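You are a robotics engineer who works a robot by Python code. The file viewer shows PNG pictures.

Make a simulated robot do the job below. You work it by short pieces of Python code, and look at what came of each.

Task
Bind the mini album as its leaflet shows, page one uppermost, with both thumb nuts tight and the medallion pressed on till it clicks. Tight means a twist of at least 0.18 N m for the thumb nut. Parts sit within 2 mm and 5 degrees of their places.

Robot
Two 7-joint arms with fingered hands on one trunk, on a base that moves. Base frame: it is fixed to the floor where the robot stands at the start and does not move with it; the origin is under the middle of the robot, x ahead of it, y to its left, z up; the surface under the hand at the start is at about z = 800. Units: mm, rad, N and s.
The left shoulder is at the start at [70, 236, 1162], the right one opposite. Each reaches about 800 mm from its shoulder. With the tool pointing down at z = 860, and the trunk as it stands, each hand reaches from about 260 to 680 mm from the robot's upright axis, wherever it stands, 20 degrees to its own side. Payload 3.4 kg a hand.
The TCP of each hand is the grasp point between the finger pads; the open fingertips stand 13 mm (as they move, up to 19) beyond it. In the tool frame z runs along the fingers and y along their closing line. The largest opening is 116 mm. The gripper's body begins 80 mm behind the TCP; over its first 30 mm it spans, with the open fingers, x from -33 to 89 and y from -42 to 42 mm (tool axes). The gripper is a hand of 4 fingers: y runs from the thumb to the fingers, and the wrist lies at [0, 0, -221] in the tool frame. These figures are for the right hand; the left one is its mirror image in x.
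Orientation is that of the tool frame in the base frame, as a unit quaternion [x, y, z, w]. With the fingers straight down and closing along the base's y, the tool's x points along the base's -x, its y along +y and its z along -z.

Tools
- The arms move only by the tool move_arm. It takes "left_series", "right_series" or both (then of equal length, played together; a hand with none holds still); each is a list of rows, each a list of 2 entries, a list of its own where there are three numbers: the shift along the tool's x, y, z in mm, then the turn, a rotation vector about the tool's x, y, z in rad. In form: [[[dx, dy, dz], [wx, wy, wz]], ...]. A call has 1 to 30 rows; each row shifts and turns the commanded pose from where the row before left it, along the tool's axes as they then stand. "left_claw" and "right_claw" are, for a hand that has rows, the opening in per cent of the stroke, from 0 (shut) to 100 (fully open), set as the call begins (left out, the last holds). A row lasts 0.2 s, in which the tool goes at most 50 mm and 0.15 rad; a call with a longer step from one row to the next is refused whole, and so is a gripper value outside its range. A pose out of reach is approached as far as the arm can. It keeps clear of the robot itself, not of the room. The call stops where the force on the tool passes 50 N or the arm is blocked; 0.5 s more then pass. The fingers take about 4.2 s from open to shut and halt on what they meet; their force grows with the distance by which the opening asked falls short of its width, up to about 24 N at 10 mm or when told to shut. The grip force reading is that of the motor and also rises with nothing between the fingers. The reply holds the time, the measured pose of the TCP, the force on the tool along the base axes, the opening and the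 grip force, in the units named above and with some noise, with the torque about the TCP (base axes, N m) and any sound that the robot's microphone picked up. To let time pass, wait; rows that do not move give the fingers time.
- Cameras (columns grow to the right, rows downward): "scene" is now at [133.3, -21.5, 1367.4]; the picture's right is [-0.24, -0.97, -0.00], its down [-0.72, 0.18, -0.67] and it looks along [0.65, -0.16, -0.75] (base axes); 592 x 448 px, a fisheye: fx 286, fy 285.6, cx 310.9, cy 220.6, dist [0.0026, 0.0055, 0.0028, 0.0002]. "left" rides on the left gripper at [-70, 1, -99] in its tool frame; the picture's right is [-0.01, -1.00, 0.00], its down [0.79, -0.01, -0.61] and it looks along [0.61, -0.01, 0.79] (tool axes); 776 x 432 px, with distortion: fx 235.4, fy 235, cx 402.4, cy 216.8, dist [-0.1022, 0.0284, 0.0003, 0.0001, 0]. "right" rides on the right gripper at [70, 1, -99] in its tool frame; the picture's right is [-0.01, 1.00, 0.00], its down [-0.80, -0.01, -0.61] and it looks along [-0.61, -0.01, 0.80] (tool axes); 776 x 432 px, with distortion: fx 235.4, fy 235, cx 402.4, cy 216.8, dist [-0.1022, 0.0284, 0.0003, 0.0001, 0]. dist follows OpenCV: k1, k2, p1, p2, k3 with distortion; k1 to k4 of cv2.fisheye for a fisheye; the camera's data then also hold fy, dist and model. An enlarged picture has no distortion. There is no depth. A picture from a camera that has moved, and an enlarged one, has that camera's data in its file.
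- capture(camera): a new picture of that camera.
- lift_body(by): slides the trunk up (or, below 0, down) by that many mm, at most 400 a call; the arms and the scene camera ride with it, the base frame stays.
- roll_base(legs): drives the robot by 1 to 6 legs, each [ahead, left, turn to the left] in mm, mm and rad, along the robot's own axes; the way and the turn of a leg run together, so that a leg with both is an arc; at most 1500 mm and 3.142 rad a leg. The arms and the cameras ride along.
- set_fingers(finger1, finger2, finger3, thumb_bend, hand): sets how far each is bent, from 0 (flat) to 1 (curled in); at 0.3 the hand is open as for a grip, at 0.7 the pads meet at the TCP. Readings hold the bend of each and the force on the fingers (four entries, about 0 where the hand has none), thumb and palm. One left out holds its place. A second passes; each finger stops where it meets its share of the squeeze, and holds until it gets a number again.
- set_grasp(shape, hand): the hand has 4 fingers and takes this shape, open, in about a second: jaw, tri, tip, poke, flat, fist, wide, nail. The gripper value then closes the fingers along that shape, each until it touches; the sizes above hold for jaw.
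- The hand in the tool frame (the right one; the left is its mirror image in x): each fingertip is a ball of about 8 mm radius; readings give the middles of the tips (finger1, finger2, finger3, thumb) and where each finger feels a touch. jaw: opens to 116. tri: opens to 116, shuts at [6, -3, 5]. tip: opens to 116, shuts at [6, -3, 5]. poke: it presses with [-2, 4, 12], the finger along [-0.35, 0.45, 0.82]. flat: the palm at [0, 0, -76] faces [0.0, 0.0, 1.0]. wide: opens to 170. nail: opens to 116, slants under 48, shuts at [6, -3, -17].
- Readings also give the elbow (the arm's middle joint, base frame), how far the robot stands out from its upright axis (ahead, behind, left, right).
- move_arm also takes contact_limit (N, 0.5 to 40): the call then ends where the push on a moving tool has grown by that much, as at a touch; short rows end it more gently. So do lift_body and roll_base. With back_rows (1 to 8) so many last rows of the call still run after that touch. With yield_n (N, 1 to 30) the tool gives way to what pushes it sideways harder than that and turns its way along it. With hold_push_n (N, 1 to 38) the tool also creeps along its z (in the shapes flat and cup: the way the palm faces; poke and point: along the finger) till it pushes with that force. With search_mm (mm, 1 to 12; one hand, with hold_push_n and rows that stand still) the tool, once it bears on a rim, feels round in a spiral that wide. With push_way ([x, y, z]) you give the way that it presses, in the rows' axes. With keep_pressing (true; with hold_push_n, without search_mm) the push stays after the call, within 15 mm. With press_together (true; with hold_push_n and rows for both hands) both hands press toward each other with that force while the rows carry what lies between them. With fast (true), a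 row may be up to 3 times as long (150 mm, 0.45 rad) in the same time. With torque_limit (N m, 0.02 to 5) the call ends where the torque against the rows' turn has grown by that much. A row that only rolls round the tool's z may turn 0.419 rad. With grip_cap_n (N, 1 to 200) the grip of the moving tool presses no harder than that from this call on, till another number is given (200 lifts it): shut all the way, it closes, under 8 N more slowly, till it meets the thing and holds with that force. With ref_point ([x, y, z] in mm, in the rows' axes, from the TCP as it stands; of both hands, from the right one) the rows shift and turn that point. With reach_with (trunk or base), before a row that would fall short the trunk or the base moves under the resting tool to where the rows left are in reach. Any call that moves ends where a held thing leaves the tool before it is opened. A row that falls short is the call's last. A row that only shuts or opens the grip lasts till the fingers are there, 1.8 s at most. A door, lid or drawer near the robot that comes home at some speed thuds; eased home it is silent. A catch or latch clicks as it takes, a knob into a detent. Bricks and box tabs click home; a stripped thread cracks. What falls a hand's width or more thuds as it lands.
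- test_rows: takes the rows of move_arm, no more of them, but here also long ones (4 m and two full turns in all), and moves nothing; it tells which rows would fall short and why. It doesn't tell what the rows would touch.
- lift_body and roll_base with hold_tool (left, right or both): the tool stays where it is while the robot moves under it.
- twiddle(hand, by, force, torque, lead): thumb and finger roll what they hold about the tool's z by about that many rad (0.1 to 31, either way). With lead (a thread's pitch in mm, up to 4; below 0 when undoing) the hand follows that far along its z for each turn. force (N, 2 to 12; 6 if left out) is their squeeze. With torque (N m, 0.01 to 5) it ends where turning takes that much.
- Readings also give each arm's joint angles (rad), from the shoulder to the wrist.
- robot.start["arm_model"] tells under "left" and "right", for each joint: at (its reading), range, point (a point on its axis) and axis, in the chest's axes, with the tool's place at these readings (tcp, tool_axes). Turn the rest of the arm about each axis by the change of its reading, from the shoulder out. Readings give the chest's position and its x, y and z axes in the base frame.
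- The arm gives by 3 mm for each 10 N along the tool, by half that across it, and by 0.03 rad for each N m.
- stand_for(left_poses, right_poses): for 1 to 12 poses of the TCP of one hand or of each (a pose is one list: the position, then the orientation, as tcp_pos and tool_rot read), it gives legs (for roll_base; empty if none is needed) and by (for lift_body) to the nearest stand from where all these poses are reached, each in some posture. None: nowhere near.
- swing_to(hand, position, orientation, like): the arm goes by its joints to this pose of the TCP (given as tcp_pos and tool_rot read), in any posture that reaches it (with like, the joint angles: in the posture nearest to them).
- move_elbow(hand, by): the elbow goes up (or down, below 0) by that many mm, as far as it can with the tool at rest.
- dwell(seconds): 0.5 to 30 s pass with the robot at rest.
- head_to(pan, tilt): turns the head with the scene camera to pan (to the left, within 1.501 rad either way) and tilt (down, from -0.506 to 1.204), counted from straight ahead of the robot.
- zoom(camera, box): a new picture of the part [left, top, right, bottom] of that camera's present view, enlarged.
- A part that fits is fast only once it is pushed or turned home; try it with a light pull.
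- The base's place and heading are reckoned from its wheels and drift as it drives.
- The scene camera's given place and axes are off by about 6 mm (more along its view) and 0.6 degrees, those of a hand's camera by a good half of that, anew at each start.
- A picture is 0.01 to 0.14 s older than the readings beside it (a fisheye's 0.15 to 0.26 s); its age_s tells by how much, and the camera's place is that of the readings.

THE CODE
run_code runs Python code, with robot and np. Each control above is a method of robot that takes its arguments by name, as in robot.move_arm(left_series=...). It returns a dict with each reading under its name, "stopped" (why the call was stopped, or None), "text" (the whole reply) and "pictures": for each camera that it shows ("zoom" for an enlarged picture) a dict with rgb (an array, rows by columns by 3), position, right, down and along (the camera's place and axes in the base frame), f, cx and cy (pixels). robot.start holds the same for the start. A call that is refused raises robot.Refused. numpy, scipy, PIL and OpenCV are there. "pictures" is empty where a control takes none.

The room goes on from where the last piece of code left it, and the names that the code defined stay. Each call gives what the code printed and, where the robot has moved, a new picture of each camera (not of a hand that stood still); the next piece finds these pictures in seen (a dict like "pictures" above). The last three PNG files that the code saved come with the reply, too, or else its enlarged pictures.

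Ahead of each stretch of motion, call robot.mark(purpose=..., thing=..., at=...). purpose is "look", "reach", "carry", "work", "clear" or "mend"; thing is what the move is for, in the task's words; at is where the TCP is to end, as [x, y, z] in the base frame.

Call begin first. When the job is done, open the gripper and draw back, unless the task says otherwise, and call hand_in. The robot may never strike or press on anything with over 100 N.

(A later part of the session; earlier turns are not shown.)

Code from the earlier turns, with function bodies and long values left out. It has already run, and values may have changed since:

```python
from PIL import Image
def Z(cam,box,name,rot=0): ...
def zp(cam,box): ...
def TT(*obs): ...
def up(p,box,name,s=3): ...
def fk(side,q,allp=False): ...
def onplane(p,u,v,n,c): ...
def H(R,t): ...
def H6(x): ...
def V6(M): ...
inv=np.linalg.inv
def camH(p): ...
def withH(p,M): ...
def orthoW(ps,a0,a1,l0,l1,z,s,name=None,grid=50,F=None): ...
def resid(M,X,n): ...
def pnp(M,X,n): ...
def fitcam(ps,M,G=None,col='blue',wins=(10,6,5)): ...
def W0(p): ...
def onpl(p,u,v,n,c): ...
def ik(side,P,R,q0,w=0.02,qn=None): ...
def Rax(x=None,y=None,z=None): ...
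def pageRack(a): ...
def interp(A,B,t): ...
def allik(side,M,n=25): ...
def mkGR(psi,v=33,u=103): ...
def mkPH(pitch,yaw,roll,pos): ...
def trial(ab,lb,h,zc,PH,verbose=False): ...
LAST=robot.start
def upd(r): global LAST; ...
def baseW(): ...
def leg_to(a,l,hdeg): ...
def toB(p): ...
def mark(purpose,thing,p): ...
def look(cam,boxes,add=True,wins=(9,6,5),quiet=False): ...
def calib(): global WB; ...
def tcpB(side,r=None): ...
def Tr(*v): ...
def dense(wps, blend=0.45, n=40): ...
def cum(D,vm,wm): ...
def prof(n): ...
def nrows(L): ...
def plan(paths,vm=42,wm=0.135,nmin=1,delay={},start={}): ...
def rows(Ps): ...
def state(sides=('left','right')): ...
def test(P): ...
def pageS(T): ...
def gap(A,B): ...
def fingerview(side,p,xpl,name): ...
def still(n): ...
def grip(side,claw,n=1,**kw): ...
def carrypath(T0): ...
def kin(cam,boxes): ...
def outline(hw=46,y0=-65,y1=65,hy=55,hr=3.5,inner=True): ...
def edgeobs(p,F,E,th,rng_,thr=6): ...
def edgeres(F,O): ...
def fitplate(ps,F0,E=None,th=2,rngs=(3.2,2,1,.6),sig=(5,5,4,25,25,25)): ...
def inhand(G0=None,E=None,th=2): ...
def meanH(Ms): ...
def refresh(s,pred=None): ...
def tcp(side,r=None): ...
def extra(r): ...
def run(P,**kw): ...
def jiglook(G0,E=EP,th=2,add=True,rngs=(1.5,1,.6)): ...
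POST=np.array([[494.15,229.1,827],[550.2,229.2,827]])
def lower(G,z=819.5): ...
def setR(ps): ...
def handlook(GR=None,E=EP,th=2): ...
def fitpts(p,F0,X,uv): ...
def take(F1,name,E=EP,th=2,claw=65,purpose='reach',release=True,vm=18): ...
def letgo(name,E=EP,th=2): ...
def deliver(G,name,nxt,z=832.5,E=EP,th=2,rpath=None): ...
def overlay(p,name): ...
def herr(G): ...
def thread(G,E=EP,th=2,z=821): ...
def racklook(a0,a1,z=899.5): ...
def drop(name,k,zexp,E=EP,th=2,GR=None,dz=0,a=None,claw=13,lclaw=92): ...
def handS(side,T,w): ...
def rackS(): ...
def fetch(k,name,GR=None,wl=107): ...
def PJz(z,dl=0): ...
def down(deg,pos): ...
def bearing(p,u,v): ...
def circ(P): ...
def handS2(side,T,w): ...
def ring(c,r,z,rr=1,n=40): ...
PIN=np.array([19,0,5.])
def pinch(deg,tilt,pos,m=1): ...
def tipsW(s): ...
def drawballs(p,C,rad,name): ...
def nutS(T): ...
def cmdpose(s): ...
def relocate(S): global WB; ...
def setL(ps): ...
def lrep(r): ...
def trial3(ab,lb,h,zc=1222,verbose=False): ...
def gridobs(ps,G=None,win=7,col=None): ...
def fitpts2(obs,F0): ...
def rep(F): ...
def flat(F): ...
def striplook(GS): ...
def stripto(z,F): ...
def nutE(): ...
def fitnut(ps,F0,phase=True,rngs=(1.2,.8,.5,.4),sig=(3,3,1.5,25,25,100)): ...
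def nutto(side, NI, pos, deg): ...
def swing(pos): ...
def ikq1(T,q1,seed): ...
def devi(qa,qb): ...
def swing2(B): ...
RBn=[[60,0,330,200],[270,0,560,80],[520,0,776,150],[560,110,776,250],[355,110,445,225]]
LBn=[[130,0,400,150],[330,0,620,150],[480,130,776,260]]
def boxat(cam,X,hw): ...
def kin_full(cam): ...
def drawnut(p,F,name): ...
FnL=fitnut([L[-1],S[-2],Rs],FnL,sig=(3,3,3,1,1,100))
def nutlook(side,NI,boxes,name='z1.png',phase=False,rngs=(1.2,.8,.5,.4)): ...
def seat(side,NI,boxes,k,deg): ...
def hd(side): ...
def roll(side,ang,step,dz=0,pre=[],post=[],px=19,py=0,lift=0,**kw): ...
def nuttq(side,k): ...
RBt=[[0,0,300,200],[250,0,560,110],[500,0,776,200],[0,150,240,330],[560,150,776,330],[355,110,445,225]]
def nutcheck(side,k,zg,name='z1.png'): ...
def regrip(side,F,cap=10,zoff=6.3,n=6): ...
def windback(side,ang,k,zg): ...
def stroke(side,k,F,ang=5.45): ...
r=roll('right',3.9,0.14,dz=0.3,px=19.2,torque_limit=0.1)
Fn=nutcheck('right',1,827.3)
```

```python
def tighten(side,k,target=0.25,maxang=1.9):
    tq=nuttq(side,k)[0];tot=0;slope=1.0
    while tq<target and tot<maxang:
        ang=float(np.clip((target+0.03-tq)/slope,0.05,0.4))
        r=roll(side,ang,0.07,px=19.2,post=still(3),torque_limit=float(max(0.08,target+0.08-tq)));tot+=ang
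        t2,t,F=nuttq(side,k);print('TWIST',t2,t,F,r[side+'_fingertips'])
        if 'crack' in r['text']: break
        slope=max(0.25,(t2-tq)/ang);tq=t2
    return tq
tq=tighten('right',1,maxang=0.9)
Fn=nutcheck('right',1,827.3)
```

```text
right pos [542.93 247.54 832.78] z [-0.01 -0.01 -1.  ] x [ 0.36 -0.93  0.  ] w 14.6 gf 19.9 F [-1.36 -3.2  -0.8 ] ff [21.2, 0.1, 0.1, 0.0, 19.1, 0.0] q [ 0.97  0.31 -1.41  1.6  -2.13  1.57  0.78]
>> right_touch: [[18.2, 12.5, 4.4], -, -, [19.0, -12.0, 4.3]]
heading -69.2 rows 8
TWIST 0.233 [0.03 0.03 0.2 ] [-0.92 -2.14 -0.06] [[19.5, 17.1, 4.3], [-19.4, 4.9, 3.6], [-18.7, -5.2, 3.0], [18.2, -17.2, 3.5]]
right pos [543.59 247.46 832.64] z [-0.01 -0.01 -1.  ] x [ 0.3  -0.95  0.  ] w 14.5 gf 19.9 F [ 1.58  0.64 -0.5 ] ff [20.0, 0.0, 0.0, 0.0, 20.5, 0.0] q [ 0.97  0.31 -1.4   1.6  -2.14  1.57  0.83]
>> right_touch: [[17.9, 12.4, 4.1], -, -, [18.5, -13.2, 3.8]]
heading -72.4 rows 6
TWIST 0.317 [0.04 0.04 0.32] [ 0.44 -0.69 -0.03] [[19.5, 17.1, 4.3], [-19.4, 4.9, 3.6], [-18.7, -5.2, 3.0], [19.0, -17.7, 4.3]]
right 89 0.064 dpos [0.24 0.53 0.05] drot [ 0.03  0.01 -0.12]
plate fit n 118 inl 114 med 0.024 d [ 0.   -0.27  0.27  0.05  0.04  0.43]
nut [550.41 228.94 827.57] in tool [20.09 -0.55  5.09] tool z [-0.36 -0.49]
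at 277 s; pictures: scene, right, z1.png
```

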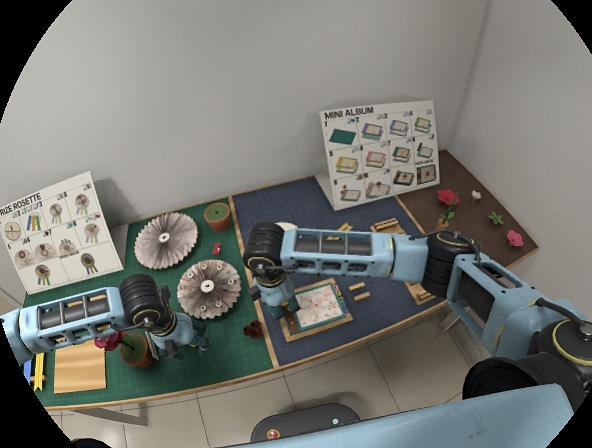

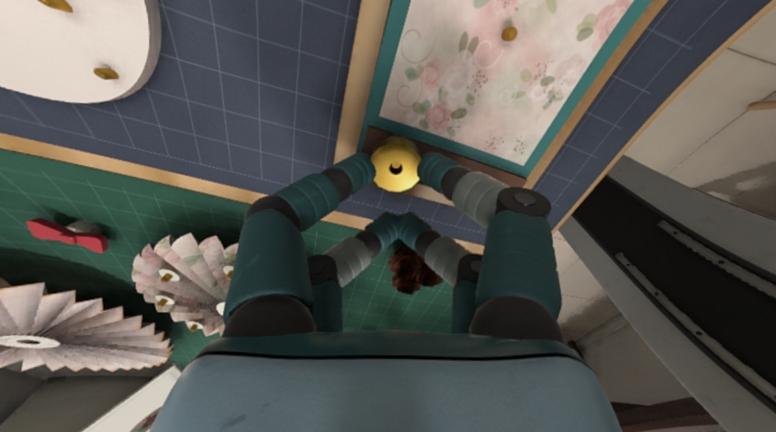

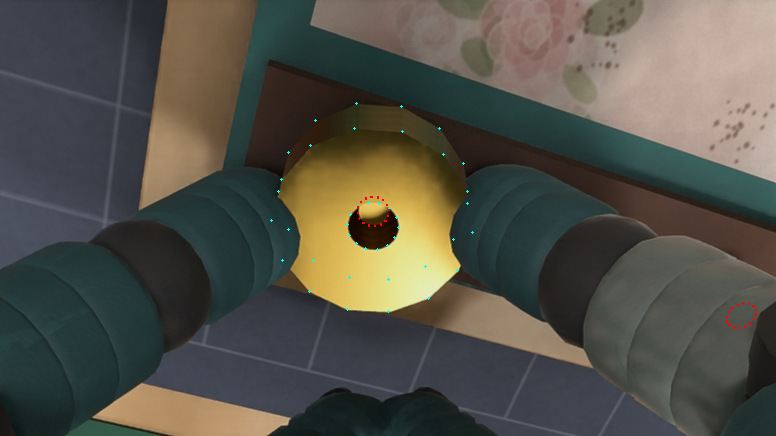

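```python
import inspect
print(RBn,LBn,RBt,PIN);state();print(FnL)
for c in ('scene','left','right'):
    r=robot.capture(camera=c);Image.fromarray(np.asarray(r['pictures'][c]['rgb']).astype(np.uint8)).resize((1184,896) if c=='scene' else (1164,648),Image.LANCZOS).save(c+'.png')
```

```text
[[60, 0, 330, 200], [270, 0, 560, 80], [520, 0, 776, 150], [560, 110, 776, 250], [355, 110, 445, 225]] [[130, 0, 400, 150], [330, 0, 620, 150], [480, 130, 776, 260]] [[0, 0, 300, 200], [250, 0, 560, 110], [500, 0, 776, 200], [0, 150, 240, 330], [560, 150, 776, 330], [355, 110, 445, 225]] [19.  0.  5.]
left pos [500.39 465.91 839.57] z [-0. -0. -1.] x [-1.  0.  0.] w 35.0 gf 0.0 F [-0.37 -0.4  -0.8 ] ff [0.0, 0.0, 0.0, 0.1, 0.1, 0.1] q [ 1.25  1.04 -1.79  2.17 -2.    1.26 -0.26]
right pos [543.77 247.94 832.54] z [-0.01 -0.01 -1.  ] x [ 0.31 -0.95  0.01] w 14.5 gf 19.9 F [ 1.58  0.64 -0.5 ] ff [20.0, 0.0, 0.0, 0.0, 20.5, 0.0] q [ 0.97  0.31 -1.4   1.6  -2.14  1.57  0.83]
[[  0.88  -0.48   0.   519.08]
 [  0.48   0.88  -0.   462.6 ]
 [  0.     0.     1.   808.57]
 [  0.     0.     0.     1.  ]]
at 277 s; pictures: scene.png, left.png, right.png
```

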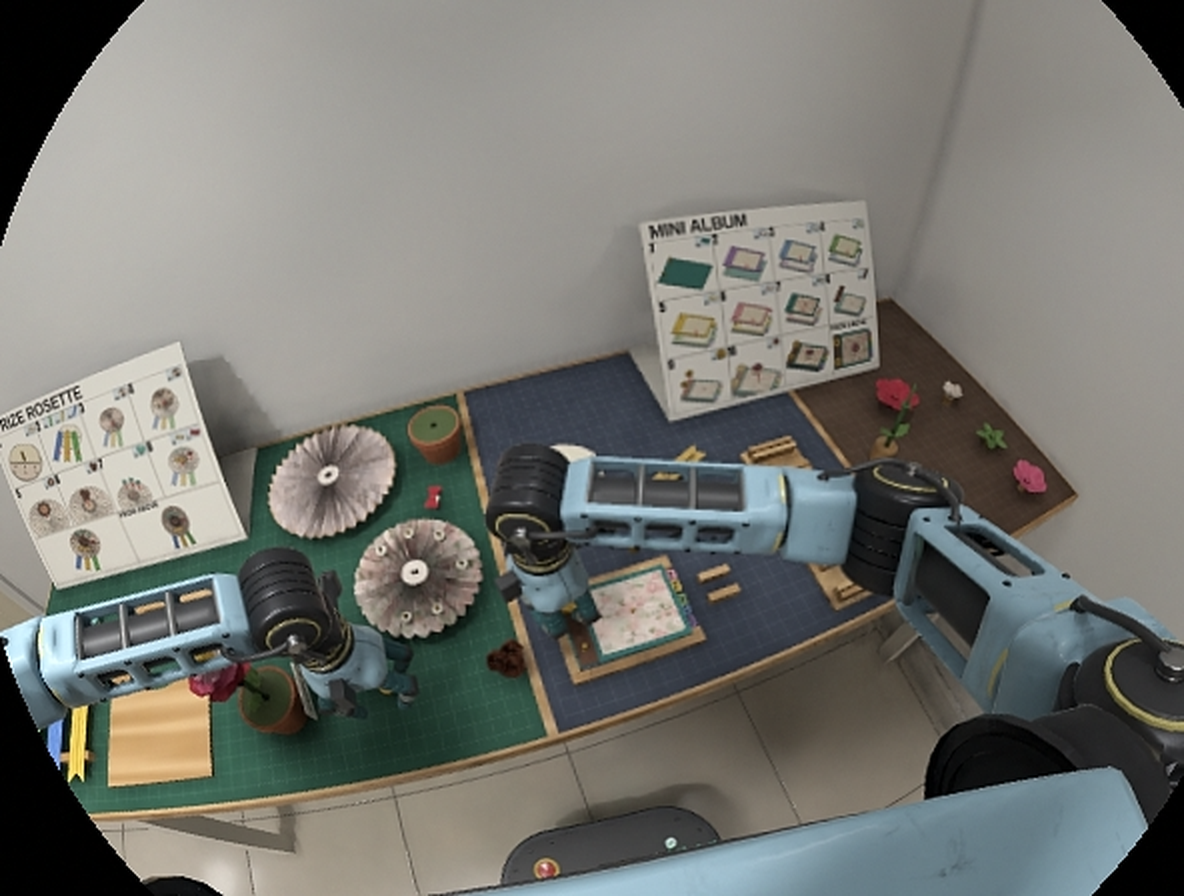

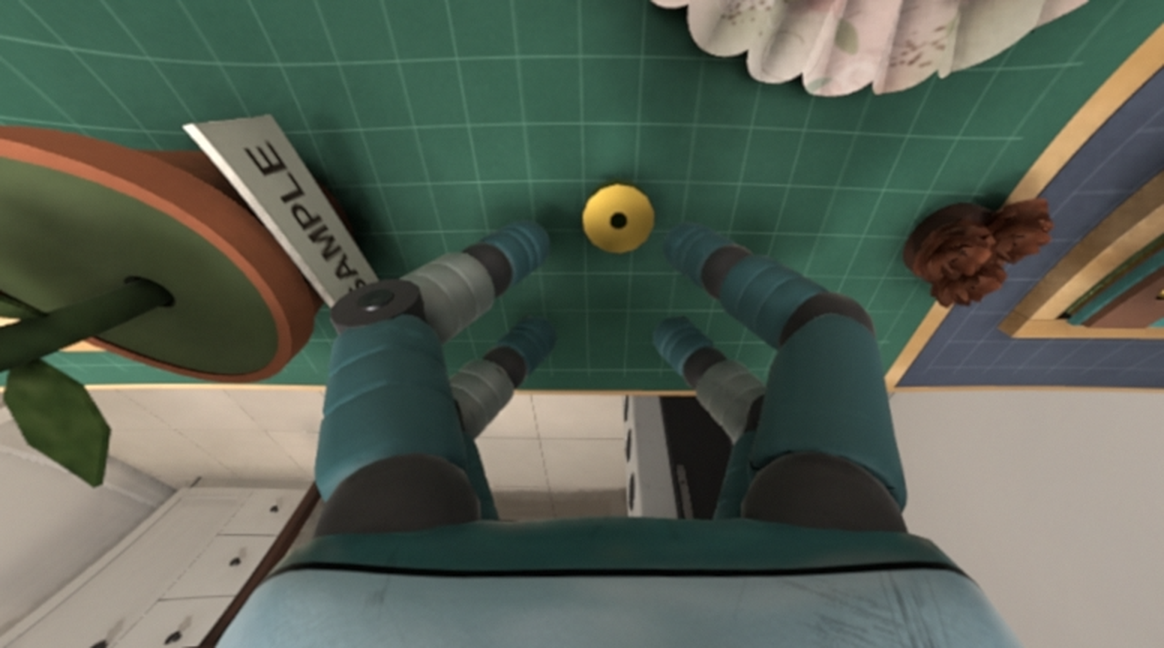

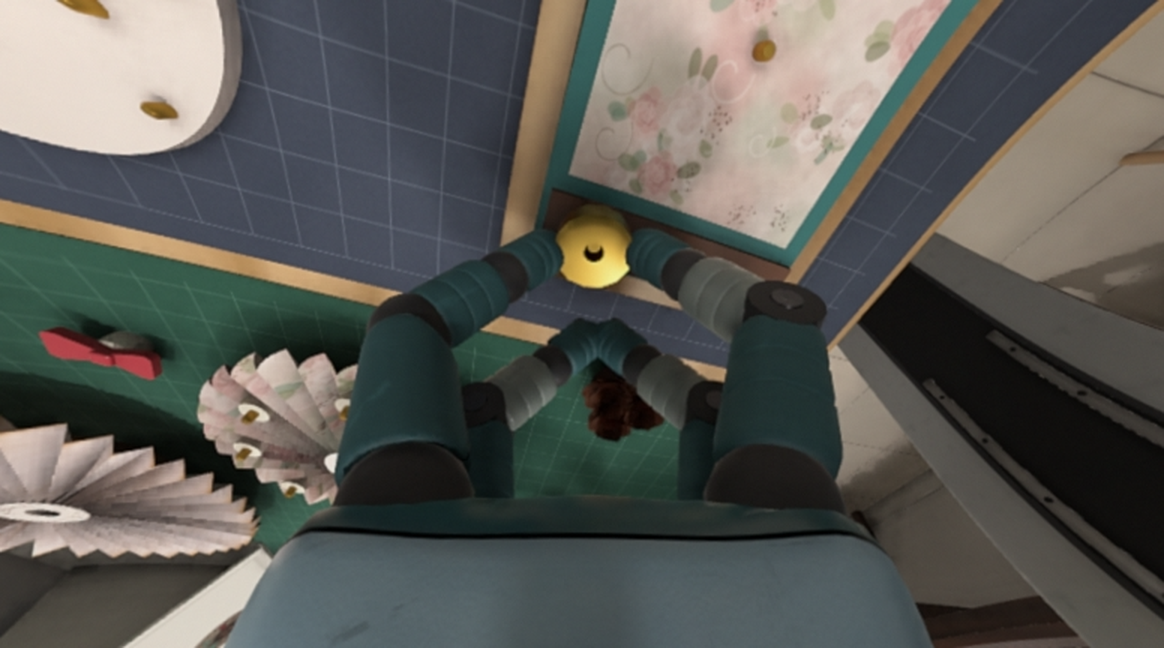

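```python
ps=look('left',LBn+[[375,105,450,185]],add=False,wins=(7,5,4));setL(ps)
F=fitnut(ps[-1:],FnL,sig=(3,3,.3,1,1,100));print(F[:3,3]);drawnut(ps[-1],F,'z1.png');state(['left']);print(cmdpose('left')[:3,3],cmdpose('right')[:3,3])
Z('scene',[325,150,445,215],'z2.png');Z('scene',[360,155,445,205],'z3.png')
```

```text
left 66 0.119 dpos [-1.8   0.26 -0.8 ] drot [ 0.03 -0.04 -0.04]
plate fit n 136 inl 134 med 0.012 d [ 0.22 -0.11  0.44 -0.01  0.01  1.04]
[519.32 462.6  809.  ]
left pos [500.52 465.99 839.51] z [-0. -0. -1.] x [-1.  0.  0.] w 35.0 gf 0.0 F [-0.37 -0.4  -0.8 ] ff [0.0, 0.0, 0.0, 0.1, 0.1, 0.1] q [ 1.25  1.04 -1.79  2.17 -2.    1.26 -0.26]
[500.67 465.46 839.9 ] [543.99 247.39 833.77]
z2.png 4.42 times; it has an f, cx and cy of its own (592, 592, 3)
z3.png 6.05 times; it has an f, cx and cy of its own (592, 592, 3)
at 277 s; pictures: scene, z1.png, z2.png, z3.png
```

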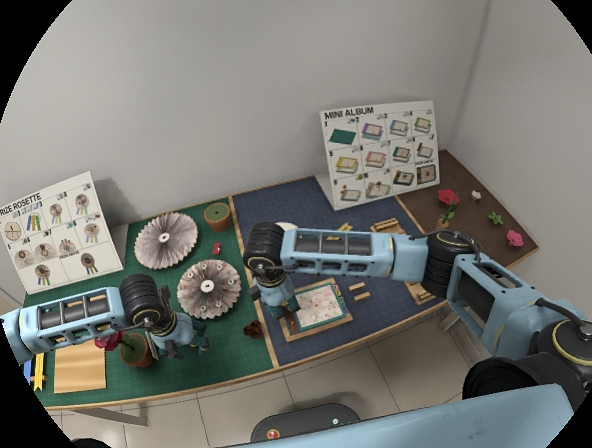

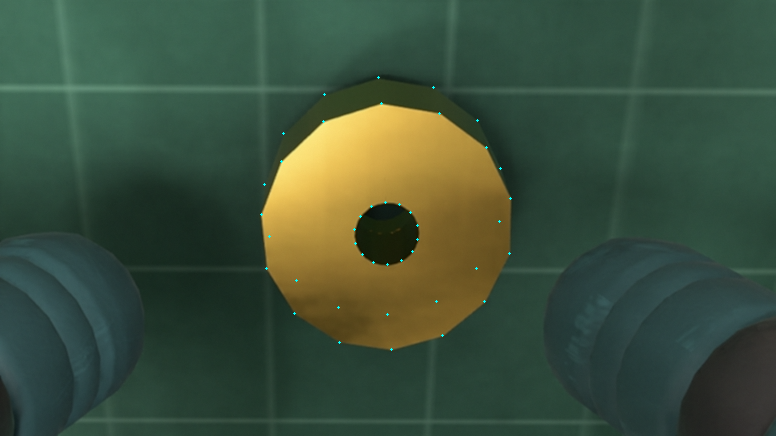

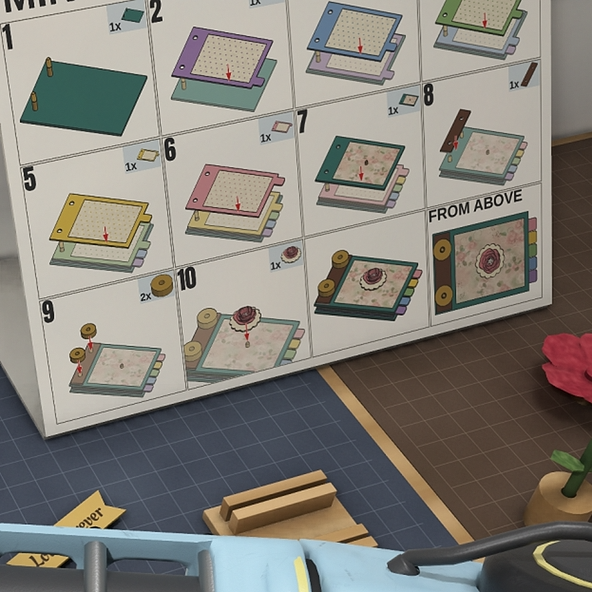

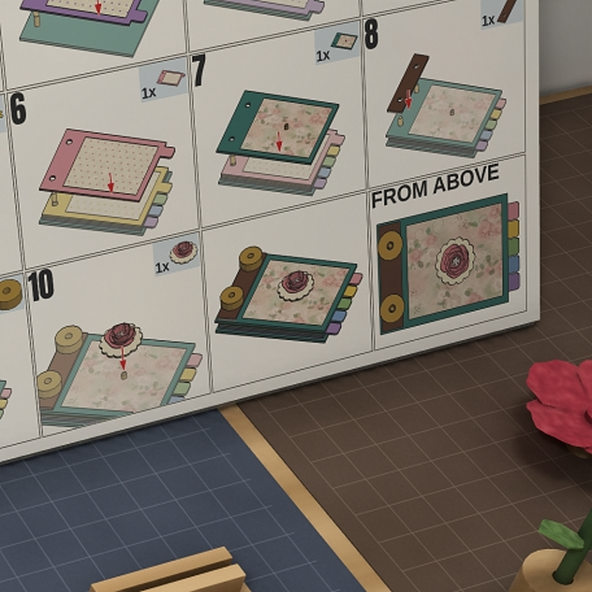

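```python
FnL=F.copy();FnL[2,3]=808.7
mark('clear','thumb nut',[520,-30,905])
grip('right',30,2)
T0=tcp('right');P=plan({'right':[Tr(0,0,25)@T0,Tr(0,-15,60)@T0,down(-80,[520,-30,905])]});test(P)
r=run(P)
```

```text
right pos [543.77 247.94 832.54] z [-0.01 -0.01 -1.  ] x [ 0.31 -0.95  0.01] w 35.5 gf 0.0 F [-0.63 -0.08  0.1 ] ff [0.0, 0.1, 0.1, 0.0, 0.0, 0.0] q [ 0.97  0.3  -1.4   1.6  -2.14  1.57  0.84]
[[18.3, 25.7, 3.8], [-18.9, 24.6, 4.4], [-19.0, -24.5, 4.7], [18.1, -26.5, 4.2]]
every row is in reach
right fingertips at the last pose, as now bent (base frame): [[423.0, -255.0, 901.0], [435.0, -219.0, 900.0], [483.0, -233.0, 900.0], [473.0, -269.0, 901.0]]
right 10 rows; err [-0.07  5.99 -0.75  0.13 -0.44  0.66]
right pos [514.09 -30.97 905.75] z [ 0.    0.01 -1.  ] x [ 0.16 -0.99 -0.01] w 35.5 gf 0.0 F [ 0.35 -0.5   0.7 ] ff [0.0, 0.0, 0.1, 0.0, 0.0, 0.0] q [ 0.92  1.2  -1.13  2.   -1.85  1.5   0.49]
at 281 s; pictures: scene, right, 1066_zoom.png
```

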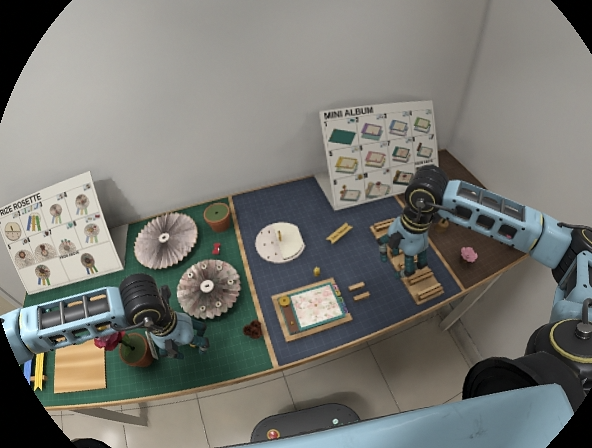

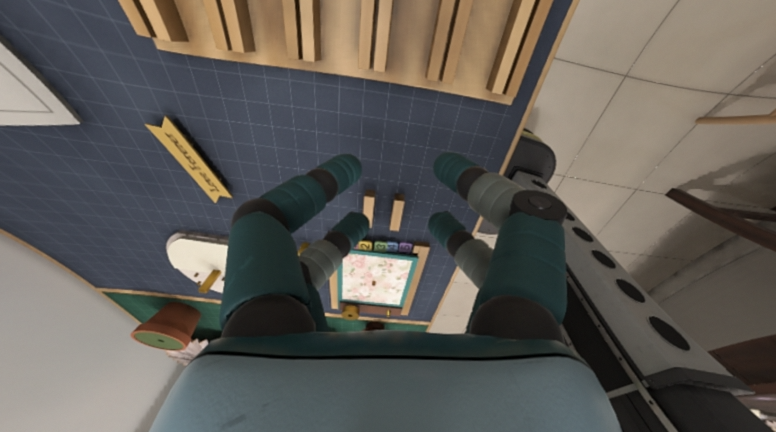

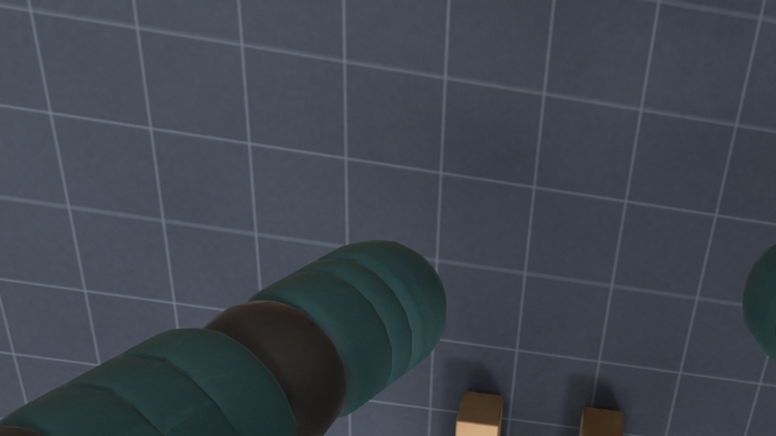

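```python
G=pinch(180,0,[*FnL[:2,3],810.3],-1);mark('reach','thumb nut',G[:3,3])
T0=cmdpose('left');P=plan({'left':[Tr(0,0,14)@G,G]},vm=10,start={'left':T0});r=run(P,contact_limit=4)
LBp=LBn+[[360,110,450,225]]
ps=look('left',LBp,add=False,wins=(7,5,4));setL(ps);F=fitnut(ps[-1:],FnL,sig=(3,3,.3,1,1,100));print(F[:3,3],(inv(tcp('left'))@F)[:3,3]);drawnut(ps[-1],F,'z1.png');print(tipsW('left'))
```

```text
left 5 rows; err [ 0.11 -0.1  -0.34  0.09  0.06  0.01]
left pos [500.21 462.5  815.64] z [-0. -0. -1.] x [-1.  0.  0.] w 35.0 gf 0.0 F [-0.69 -0.88 -0.1 ] ff [0.1, 0.0, 0.0, 0.0, 0.1, 0.0] q [ 1.2   1.   -1.81  2.11 -2.05  1.22 -0.25]
left 58 0.122 dpos [-1.85  0.7  -0.51] drot [ 0.15 -0.09 -0.01]
plate fit n 136 inl 136 med 0.016 d [ 0.05  0.03  0.28 -0.01 -0.    0.21]
[519.35 462.65 808.98] [-19.7    0.3    5.85]
[[519.18 489.15 809.76]
 [480.18 488.3  810.27]
 [480.12 436.4  810.  ]
 [518.42 435.96 810.6 ]]
at 283 s; pictures: scene, left, z1.png
```

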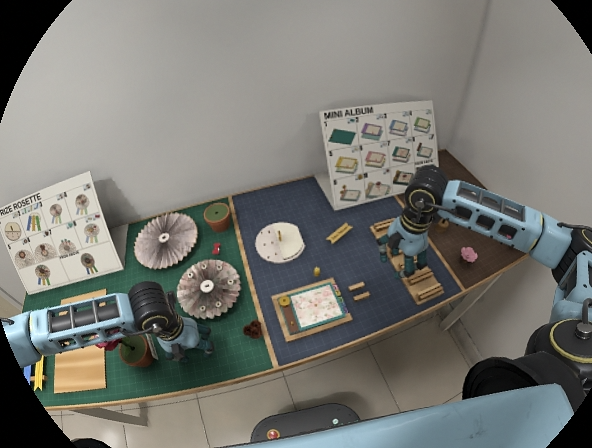

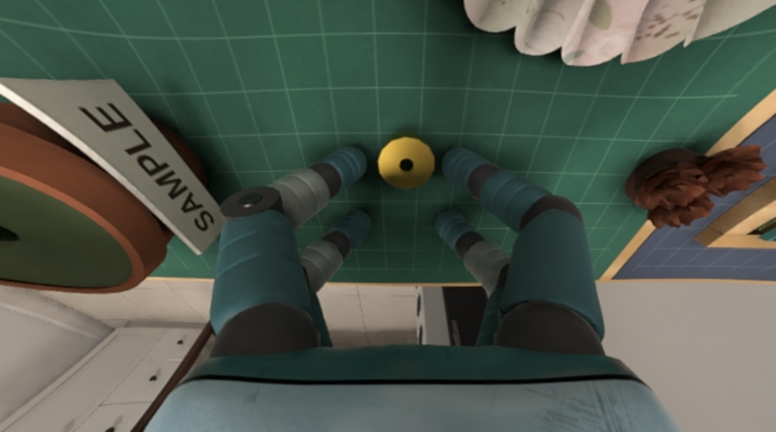

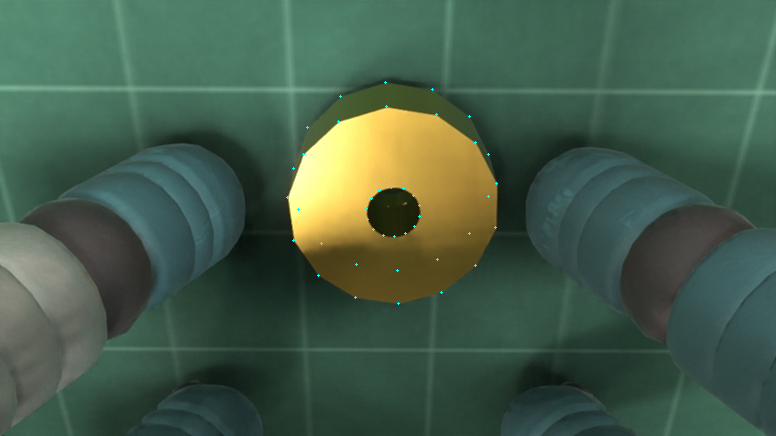

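```python
FnL=F.copy();r=grip('left',12,5,grip_cap_n=8)
NL=inv(tcp('left'))@FnL;F,NL=nutlook('left',NL,LBp)
```

```text
left pos [499.65 462.39 814.83] z [-0. -0. -1.] x [-1.  0.  0.] w 17.1 gf 3.6 F [-0.86 -0.3  -0.7 ] ff [4.4, 0.1, 0.0, 0.1, 4.3, 0.0] q [ 1.2   1.   -1.81  2.11 -2.05  1.22 -0.25]
[[-19.0, 20.1, 4.9], [18.9, 12.2, 2.5], [19.9, -9.0, 3.4], [-19.3, -17.1, 4.8]]
>> left_touch: [[-16.9, 14.1, 5.3], -, -, [-19.6, -12.3, 5.1]]
left 60 0.115 dpos [-1.88  0.77 -0.54] drot [ 0.13 -0.09 -0.01]
plate fit n 132 inl 125 med 0.019 d [ 0.77  1.44  0.07 -0.59  0.6   5.75]
nut [519.32 464.28 809.02] axis [ 0.19  0.69 57.3 ] in tool [-19.65   1.94   5.77]
at 285 s; pictures: scene, left, z1.png
```

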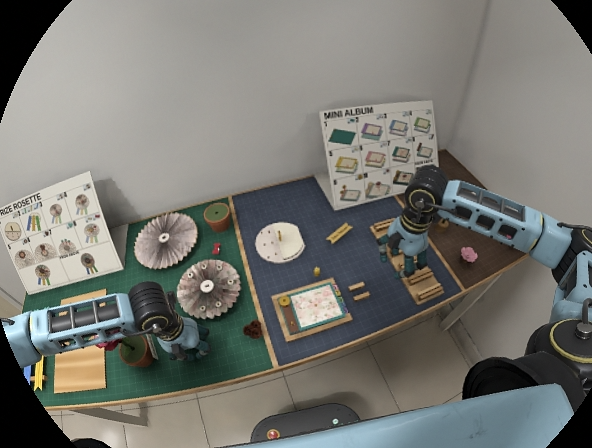

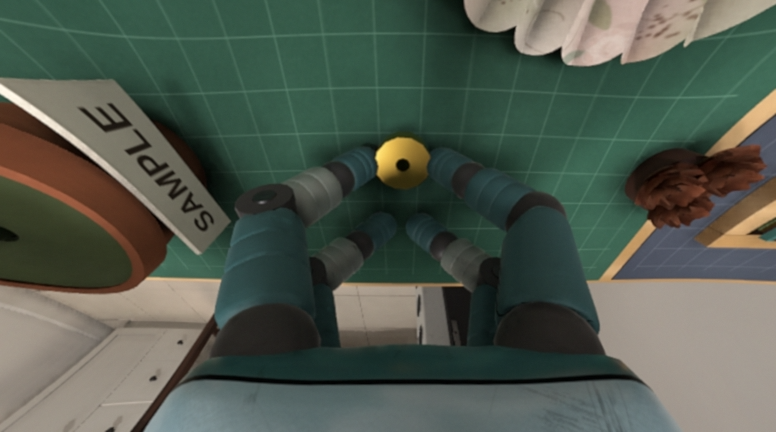

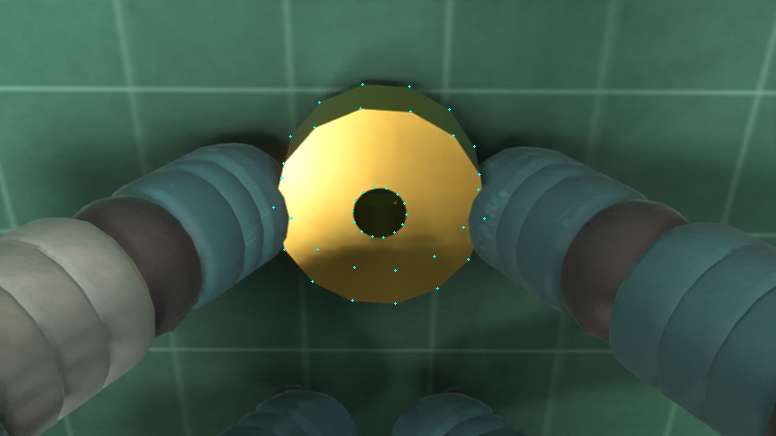

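```python
print(robot.start['arm_model']['left'])
N1=np.vstack([ring(POST[1],12,830.8,1),ring(POST[1],12,824,1)])
for h in range(20,345,10):
    print(h,[round(gap(handS2('left',pinch(h,0,[*POST[0,:2],z],-1),w),N1),1) for w,z in((20,833),(20,828.5),(35.5,828.5),(35.5,832.5))])
```

```text
{'at': [1.82684, 0.17209, -1.26536, 1.48981, -1.33308, 1.92946, -0.17104], 'range': [[-1.15192, 2.96706], [-0.40143, 2.56563], [-2.56563, 2.56563], [0.03491, 2.51327], [-2.86234, 2.86234], [-2.00713, 2.00713], [-3.00197, 3.00197]], 'point': [[67.4, 170.8, 0.0], [67.4, 237.7, -0.1], [145.6, 251.8, 20.5], [330.3, 257.7, 78.2], [372.7, 175.3, 118.9], [405.3, -15.0, 191.8], [405.5, -15.1, 136.8]], 'axis': [[0.0, -1.0, 0.0014], [-0.2553, 0.0014, 0.9669], [-0.9526, -0.1716, -0.2513], [0.2933, -0.2976, -0.9085], [-0.1579, 0.9222, -0.3531], [0.9854, 0.17, 0.0033], [-0.0036, 0.0017, 1.0]], 'slides': [False, False, False, False, False, False, False], 'tcp': [406.1, -15.4, -29.7], 'tool_axes': [[-1.0, 0.0001, -0.0036], [0.0002, 1.0, -0.0017], [0.0036, -0.0017, -1.0]]}
20 [np.float64(-5.9), np.float64(-5.9), np.float64(-4.8), np.float64(-5.0)]
30 [np.float64(-6.0), np.float64(-6.0), np.float64(-6.9), np.float64(-7.4)]
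40 [np.float64(-2.5), np.float64(-4.3), np.float64(-7.0), np.float64(-7.6)]
50 [np.float64(2.9), np.float64(-0.0), np.float64(-4.3), np.float64(-4.0)]
60 [np.float64(8.6), np.float64(6.7), np.float64(1.1), np.float64(3.4)]
70 [np.float64(15.4), np.float64(13.0), np.float64(8.8), np.float64(10.3)]
80 [np.float64(14.2), np.float64(11.5), np.float64(6.7), np.float64(8.3)]
90 [np.float64(13.7), np.float64(10.8), np.float64(5.8), np.float64(7.5)]
100 [np.float64(14.2), np.float64(11.4), np.float64(6.6), np.float64(8.3)]
110 [np.float64(15.7), np.float64(13.2), np.float64(9.0), np.float64(10.5)]
120 [np.float64(18.0), np.float64(16.1), np.float64(12.6), np.float64(13.9)]
130 [np.float64(20.9), np.float64(19.6), np.float64(17.0), np.float64(18.1)]
140 [np.float64(24.4), np.float64(23.4), np.float64(21.8), np.float64(22.7)]
150 [np.float64(28.0), np.float64(27.1), np.float64(26.9), np.float64(27.1)]
160 [np.float64(31.2), np.float64(31.0), np.float64(31.6), np.float64(31.6)]
170 [np.float64(34.3), np.float64(34.3), np.float64(36.0), np.float64(36.0)]
180 [np.float64(37.4), np.float64(37.4), np.float64(40.2), np.float64(40.2)]
190 [np.float64(34.4), np.float64(34.4), np.float64(36.1), np.float64(36.1)]
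200 [np.float64(31.3), np.float64(31.1), np.float64(31.7), np.float64(31.7)]
210 [np.float64(28.1), np.float64(27.2), np.float64(27.0), np.float64(27.2)]
220 [np.float64(24.5), np.float64(23.5), np.float64(22.0), np.float64(22.7)]
230 [np.float64(21.0), np.float64(19.7), np.float64(17.1), np.float64(18.2)]
240 [np.float64(18.0), np.float64(16.1), np.float64(12.7), np.float64(14.0)]
250 [np.float64(15.7), np.float64(13.3), np.float64(9.1), np.float64(10.6)]
260 [np.float64(14.2), np.float64(11.5), np.float64(6.7), np.float64(8.3)]
270 [np.float64(13.7), np.float64(10.8), np.float64(5.8), np.float64(7.5)]
280 [np.float64(14.2), np.float64(11.4), np.float64(6.6), np.float64(8.3)]
290 [np.float64(15.6), np.float64(13.2), np.float64(9.0), np.float64(10.5)]
300 [np.float64(8.7), np.float64(6.9), np.float64(1.2), np.float64(3.6)]
310 [np.float64(3.0), np.float64(0.1), np.float64(-4.3), np.float64(-3.8)]
320 [np.float64(-2.4), np.float64(-4.2), np.float64(-7.1), np.float64(-7.7)]
330 [np.float64(-6.0), np.float64(-5.9), np.float64(-6.9), np.float64(-7.4)]
340 [np.float64(-6.0), np.float64(-5.9), np.float64(-4.9), np.float64(-5.1)]
at 285 s; pictures: none, as the robot has not moved
```

```python
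T0=tcp('left');G=nutto('left',NL,[*POST[0,:2],839.5],295);mark('carry','thumb nut',G[:3,3])
wp=[Tr(0,0,20)@T0,pinch(190,0,[517,430,875],-1),pinch(245,0,[505,320,890],-1),pinch(288,0,[496,240,868],-1),Tr(0,0,10)@G,G]
P=plan({'left':wp},vm=32);test(P)
r=run(P)
```

```text
every row is in reach
left fingertips at the last pose, as now bent (base frame): [[528.0, -1.0, 840.0], [535.0, -39.0, 842.0], [556.0, -39.0, 842.0], [565.0, -1.0, 840.0]]
left 18 rows; err [ 0.36 -0.74  0.27  0.04 -0.04  0.08]
left pos [505.23 212.1  844.91] z [-0.01 -0.   -1.  ] x [ 0.42 -0.91 -0.  ] w 16.4 gf 2.9 F [0.27 0.35 0.4 ] ff [4.8, 0.0, 0.0, 0.0, 4.7, 0.1] q [ 1.08  0.14 -1.54  1.57 -2.05  1.53  1.97]
>> left_touch: [[-16.6, 13.3, 4.7], -, -, [-19.8, -12.3, 4.8]]
at 289 s; pictures: scene, left, 1084_zoom.png
```

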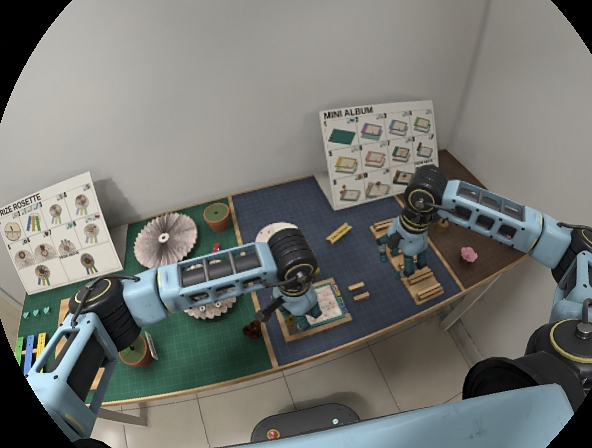

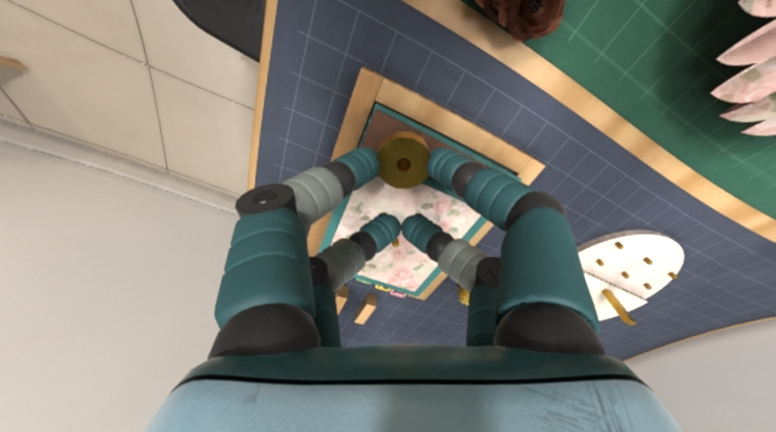

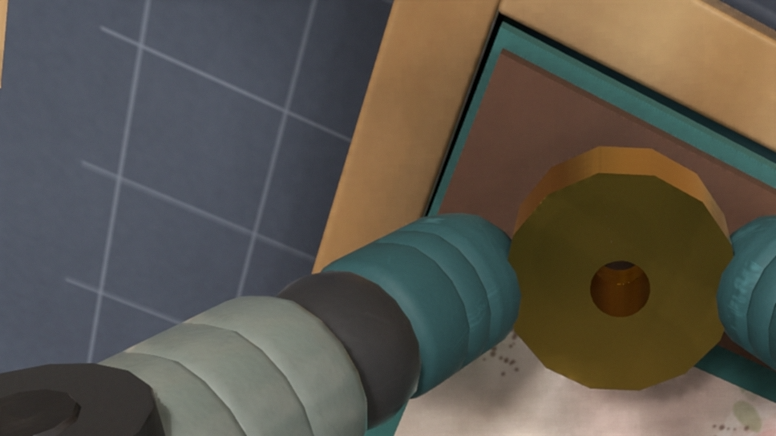

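```python
LBq=[[250,0,500,170],[430,30,720,240],[540,0,776,200],[360,110,450,225]]
F,NL=nutlook('left',NL,LBq)
RBj=[[150,40,400,200],[330,70,530,200],[330,270,430,335]]
pr=look('right',RBj,add=False,wins=(7,5,4));setR(pr);drawnut(pr[-1],F,'z2.png');state()
```

```text
left 68 0.025 dpos [-1.73  0.46 -0.01] drot [-0.01 -0.06 -0.09]
plate fit n 126 inl 120 med 0.013 d [-0.27 -0.29 -0.33  0.73  0.07  0.4 ]
nut [496.01 229.79 838.47] axis [ 0.27  0.54 57.3 ] in tool [-19.59   1.54   6.09]
right 98 0.064 dpos [ 1.45  0.4  -0.18] drot [ 0.07 -0.02 -0.14]
left pos [505.7  212.65 844.44] z [-0.01  0.   -1.  ] x [ 0.42 -0.91 -0.01] w 16.4 gf 2.9 F [0.27 0.35 0.4 ] ff [4.8, 0.0, 0.0, 0.0, 4.7, 0.1] q [ 1.08  0.14 -1.54  1.57 -2.05  1.53  1.97]
right pos [515.8  -30.07 905.48] z [ 0.    0.01 -1.  ] x [ 0.16 -0.99 -0.01] w 35.5 gf 0.0 F [-1.02  0.29  0.3 ] ff [0.1, 0.0, 0.0, 0.1, 0.0, 0.0] q [ 0.92  1.2  -1.13  2.   -1.85  1.5   0.49]
at 289 s; pictures: z1.png, z2.png
```

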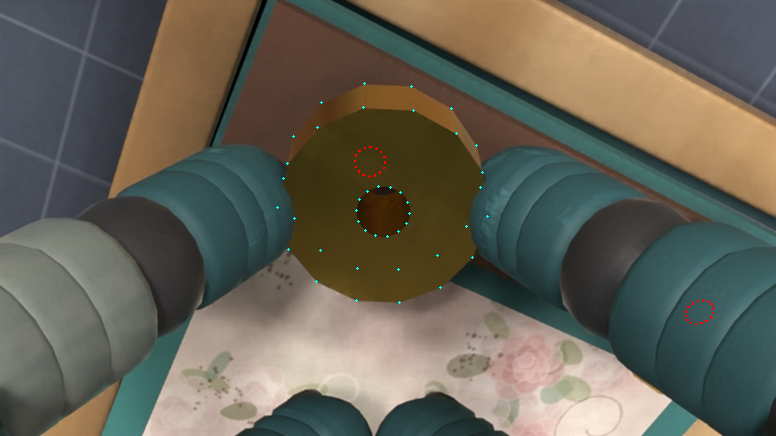

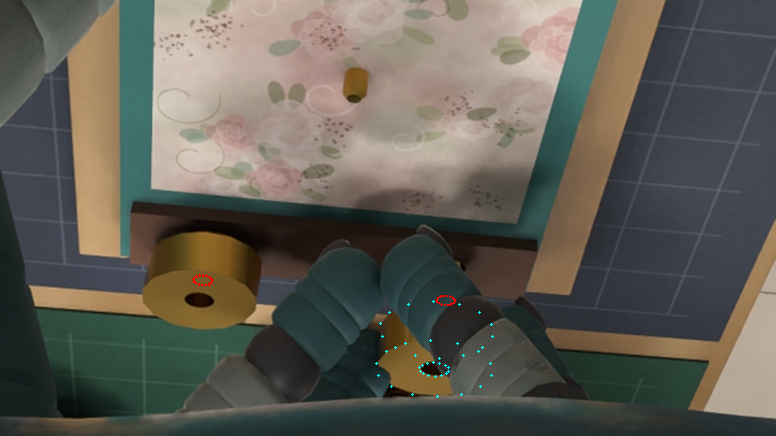

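```python
F1=fitnut(pr[-1:],Tr(*POST[1,:2],827.3),sig=(3,3,.3,1,1,100));print('nut1',F1[:3,3])
ps=look('left',LBq[:-1]+[[340,60,560,210]],add=False,wins=(7,5,4))
orthoW(ps[-1:],460,590,190,270,818.8,7,'z1.png',grid=10)
orthoW(pr[-1:],460,590,130,270,818.8,6,'z2.png',grid=10)
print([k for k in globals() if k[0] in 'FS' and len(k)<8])
```

```text
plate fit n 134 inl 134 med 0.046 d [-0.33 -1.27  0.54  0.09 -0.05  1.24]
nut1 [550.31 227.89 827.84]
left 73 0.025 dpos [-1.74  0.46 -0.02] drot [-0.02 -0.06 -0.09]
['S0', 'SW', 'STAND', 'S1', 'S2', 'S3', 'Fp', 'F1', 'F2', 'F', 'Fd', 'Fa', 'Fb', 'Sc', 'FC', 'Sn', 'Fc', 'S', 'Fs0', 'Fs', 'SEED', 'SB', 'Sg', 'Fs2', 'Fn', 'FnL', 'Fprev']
at 289 s; pictures: z1.png, z2.png
```

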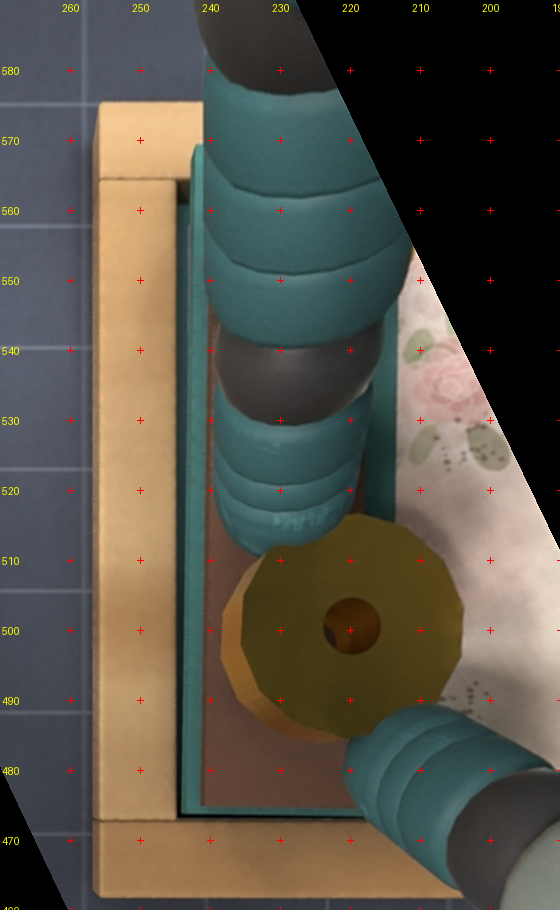

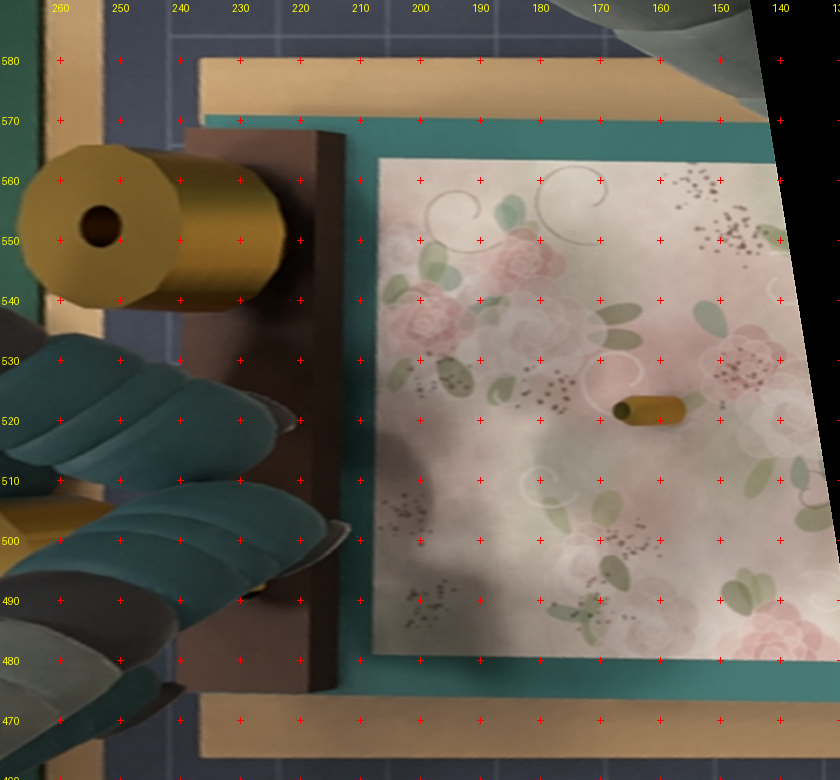

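```python
POST[0,:2]=[494.25,229.35]
F=tcp('left')@NL
F,NL=seat('left',NL,LBq,0,295)
```

```text
left 1 rows; err [ 0.4   0.3  -0.7   0.02 -0.05  0.15]
left pos [503.85 211.72 843.28] z [-0.01  0.   -1.  ] x [ 0.42 -0.91 -0.01] w 17.0 gf 3.1 F [ 0.22 -0.   -0.4 ] ff [3.7, 0.0, 0.0, 0.0, 3.8, 0.0] q [ 1.08  0.14 -1.55  1.57 -2.05  1.53  1.97]
>> left_touch: [[-16.7, 13.6, 4.8], -, -, [-19.4, -11.5, 5.2]]
left 66 0.023 dpos [ 0.43  2.24 -0.31] drot [ 0.    0.06 -0.14]
plate fit n 130 inl 126 med 0.013 d [-0.08 -0.09 -0.17  0.17 -0.1  -0.12]
nut [494.5  229.56 837.52] axis [ 0.48  0.55 57.3 ] in tool [-19.58   1.42   6.26]
left 4 rows; err [ 0.55  0.63 -0.08  0.   -0.    0.07]
left pos [503.56 211.47 838.69] z [-0.01  0.   -1.  ] x [ 0.42 -0.91 -0.01] w 17.0 gf 3.0 F [-0.53  0.64 -0.2 ] ff [3.7, 0.0, 0.1, 0.0, 3.7, 0.0] q [ 1.07  0.13 -1.55  1.55 -2.06  1.52  1.97]
>> left_touch: [[-17.0, 12.5, 5.1], -, -, [-19.8, -11.6, 5.6]]
left 63 0.021 dpos [-0.14  2.09 -0.46] drot [ 0.03  0.06 -0.04]
plate fit n 128 inl 126 med 0.014 d [ 0.19 -0.18  0.04 -1.08 -1.85  0.06]
nut [494.48 229.03 832.37] axis [ 1.59 -1.32 57.26] in tool [-19.84   1.39   6.22]
at 291 s; pictures: scene, left, z1.png, z2.png
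```

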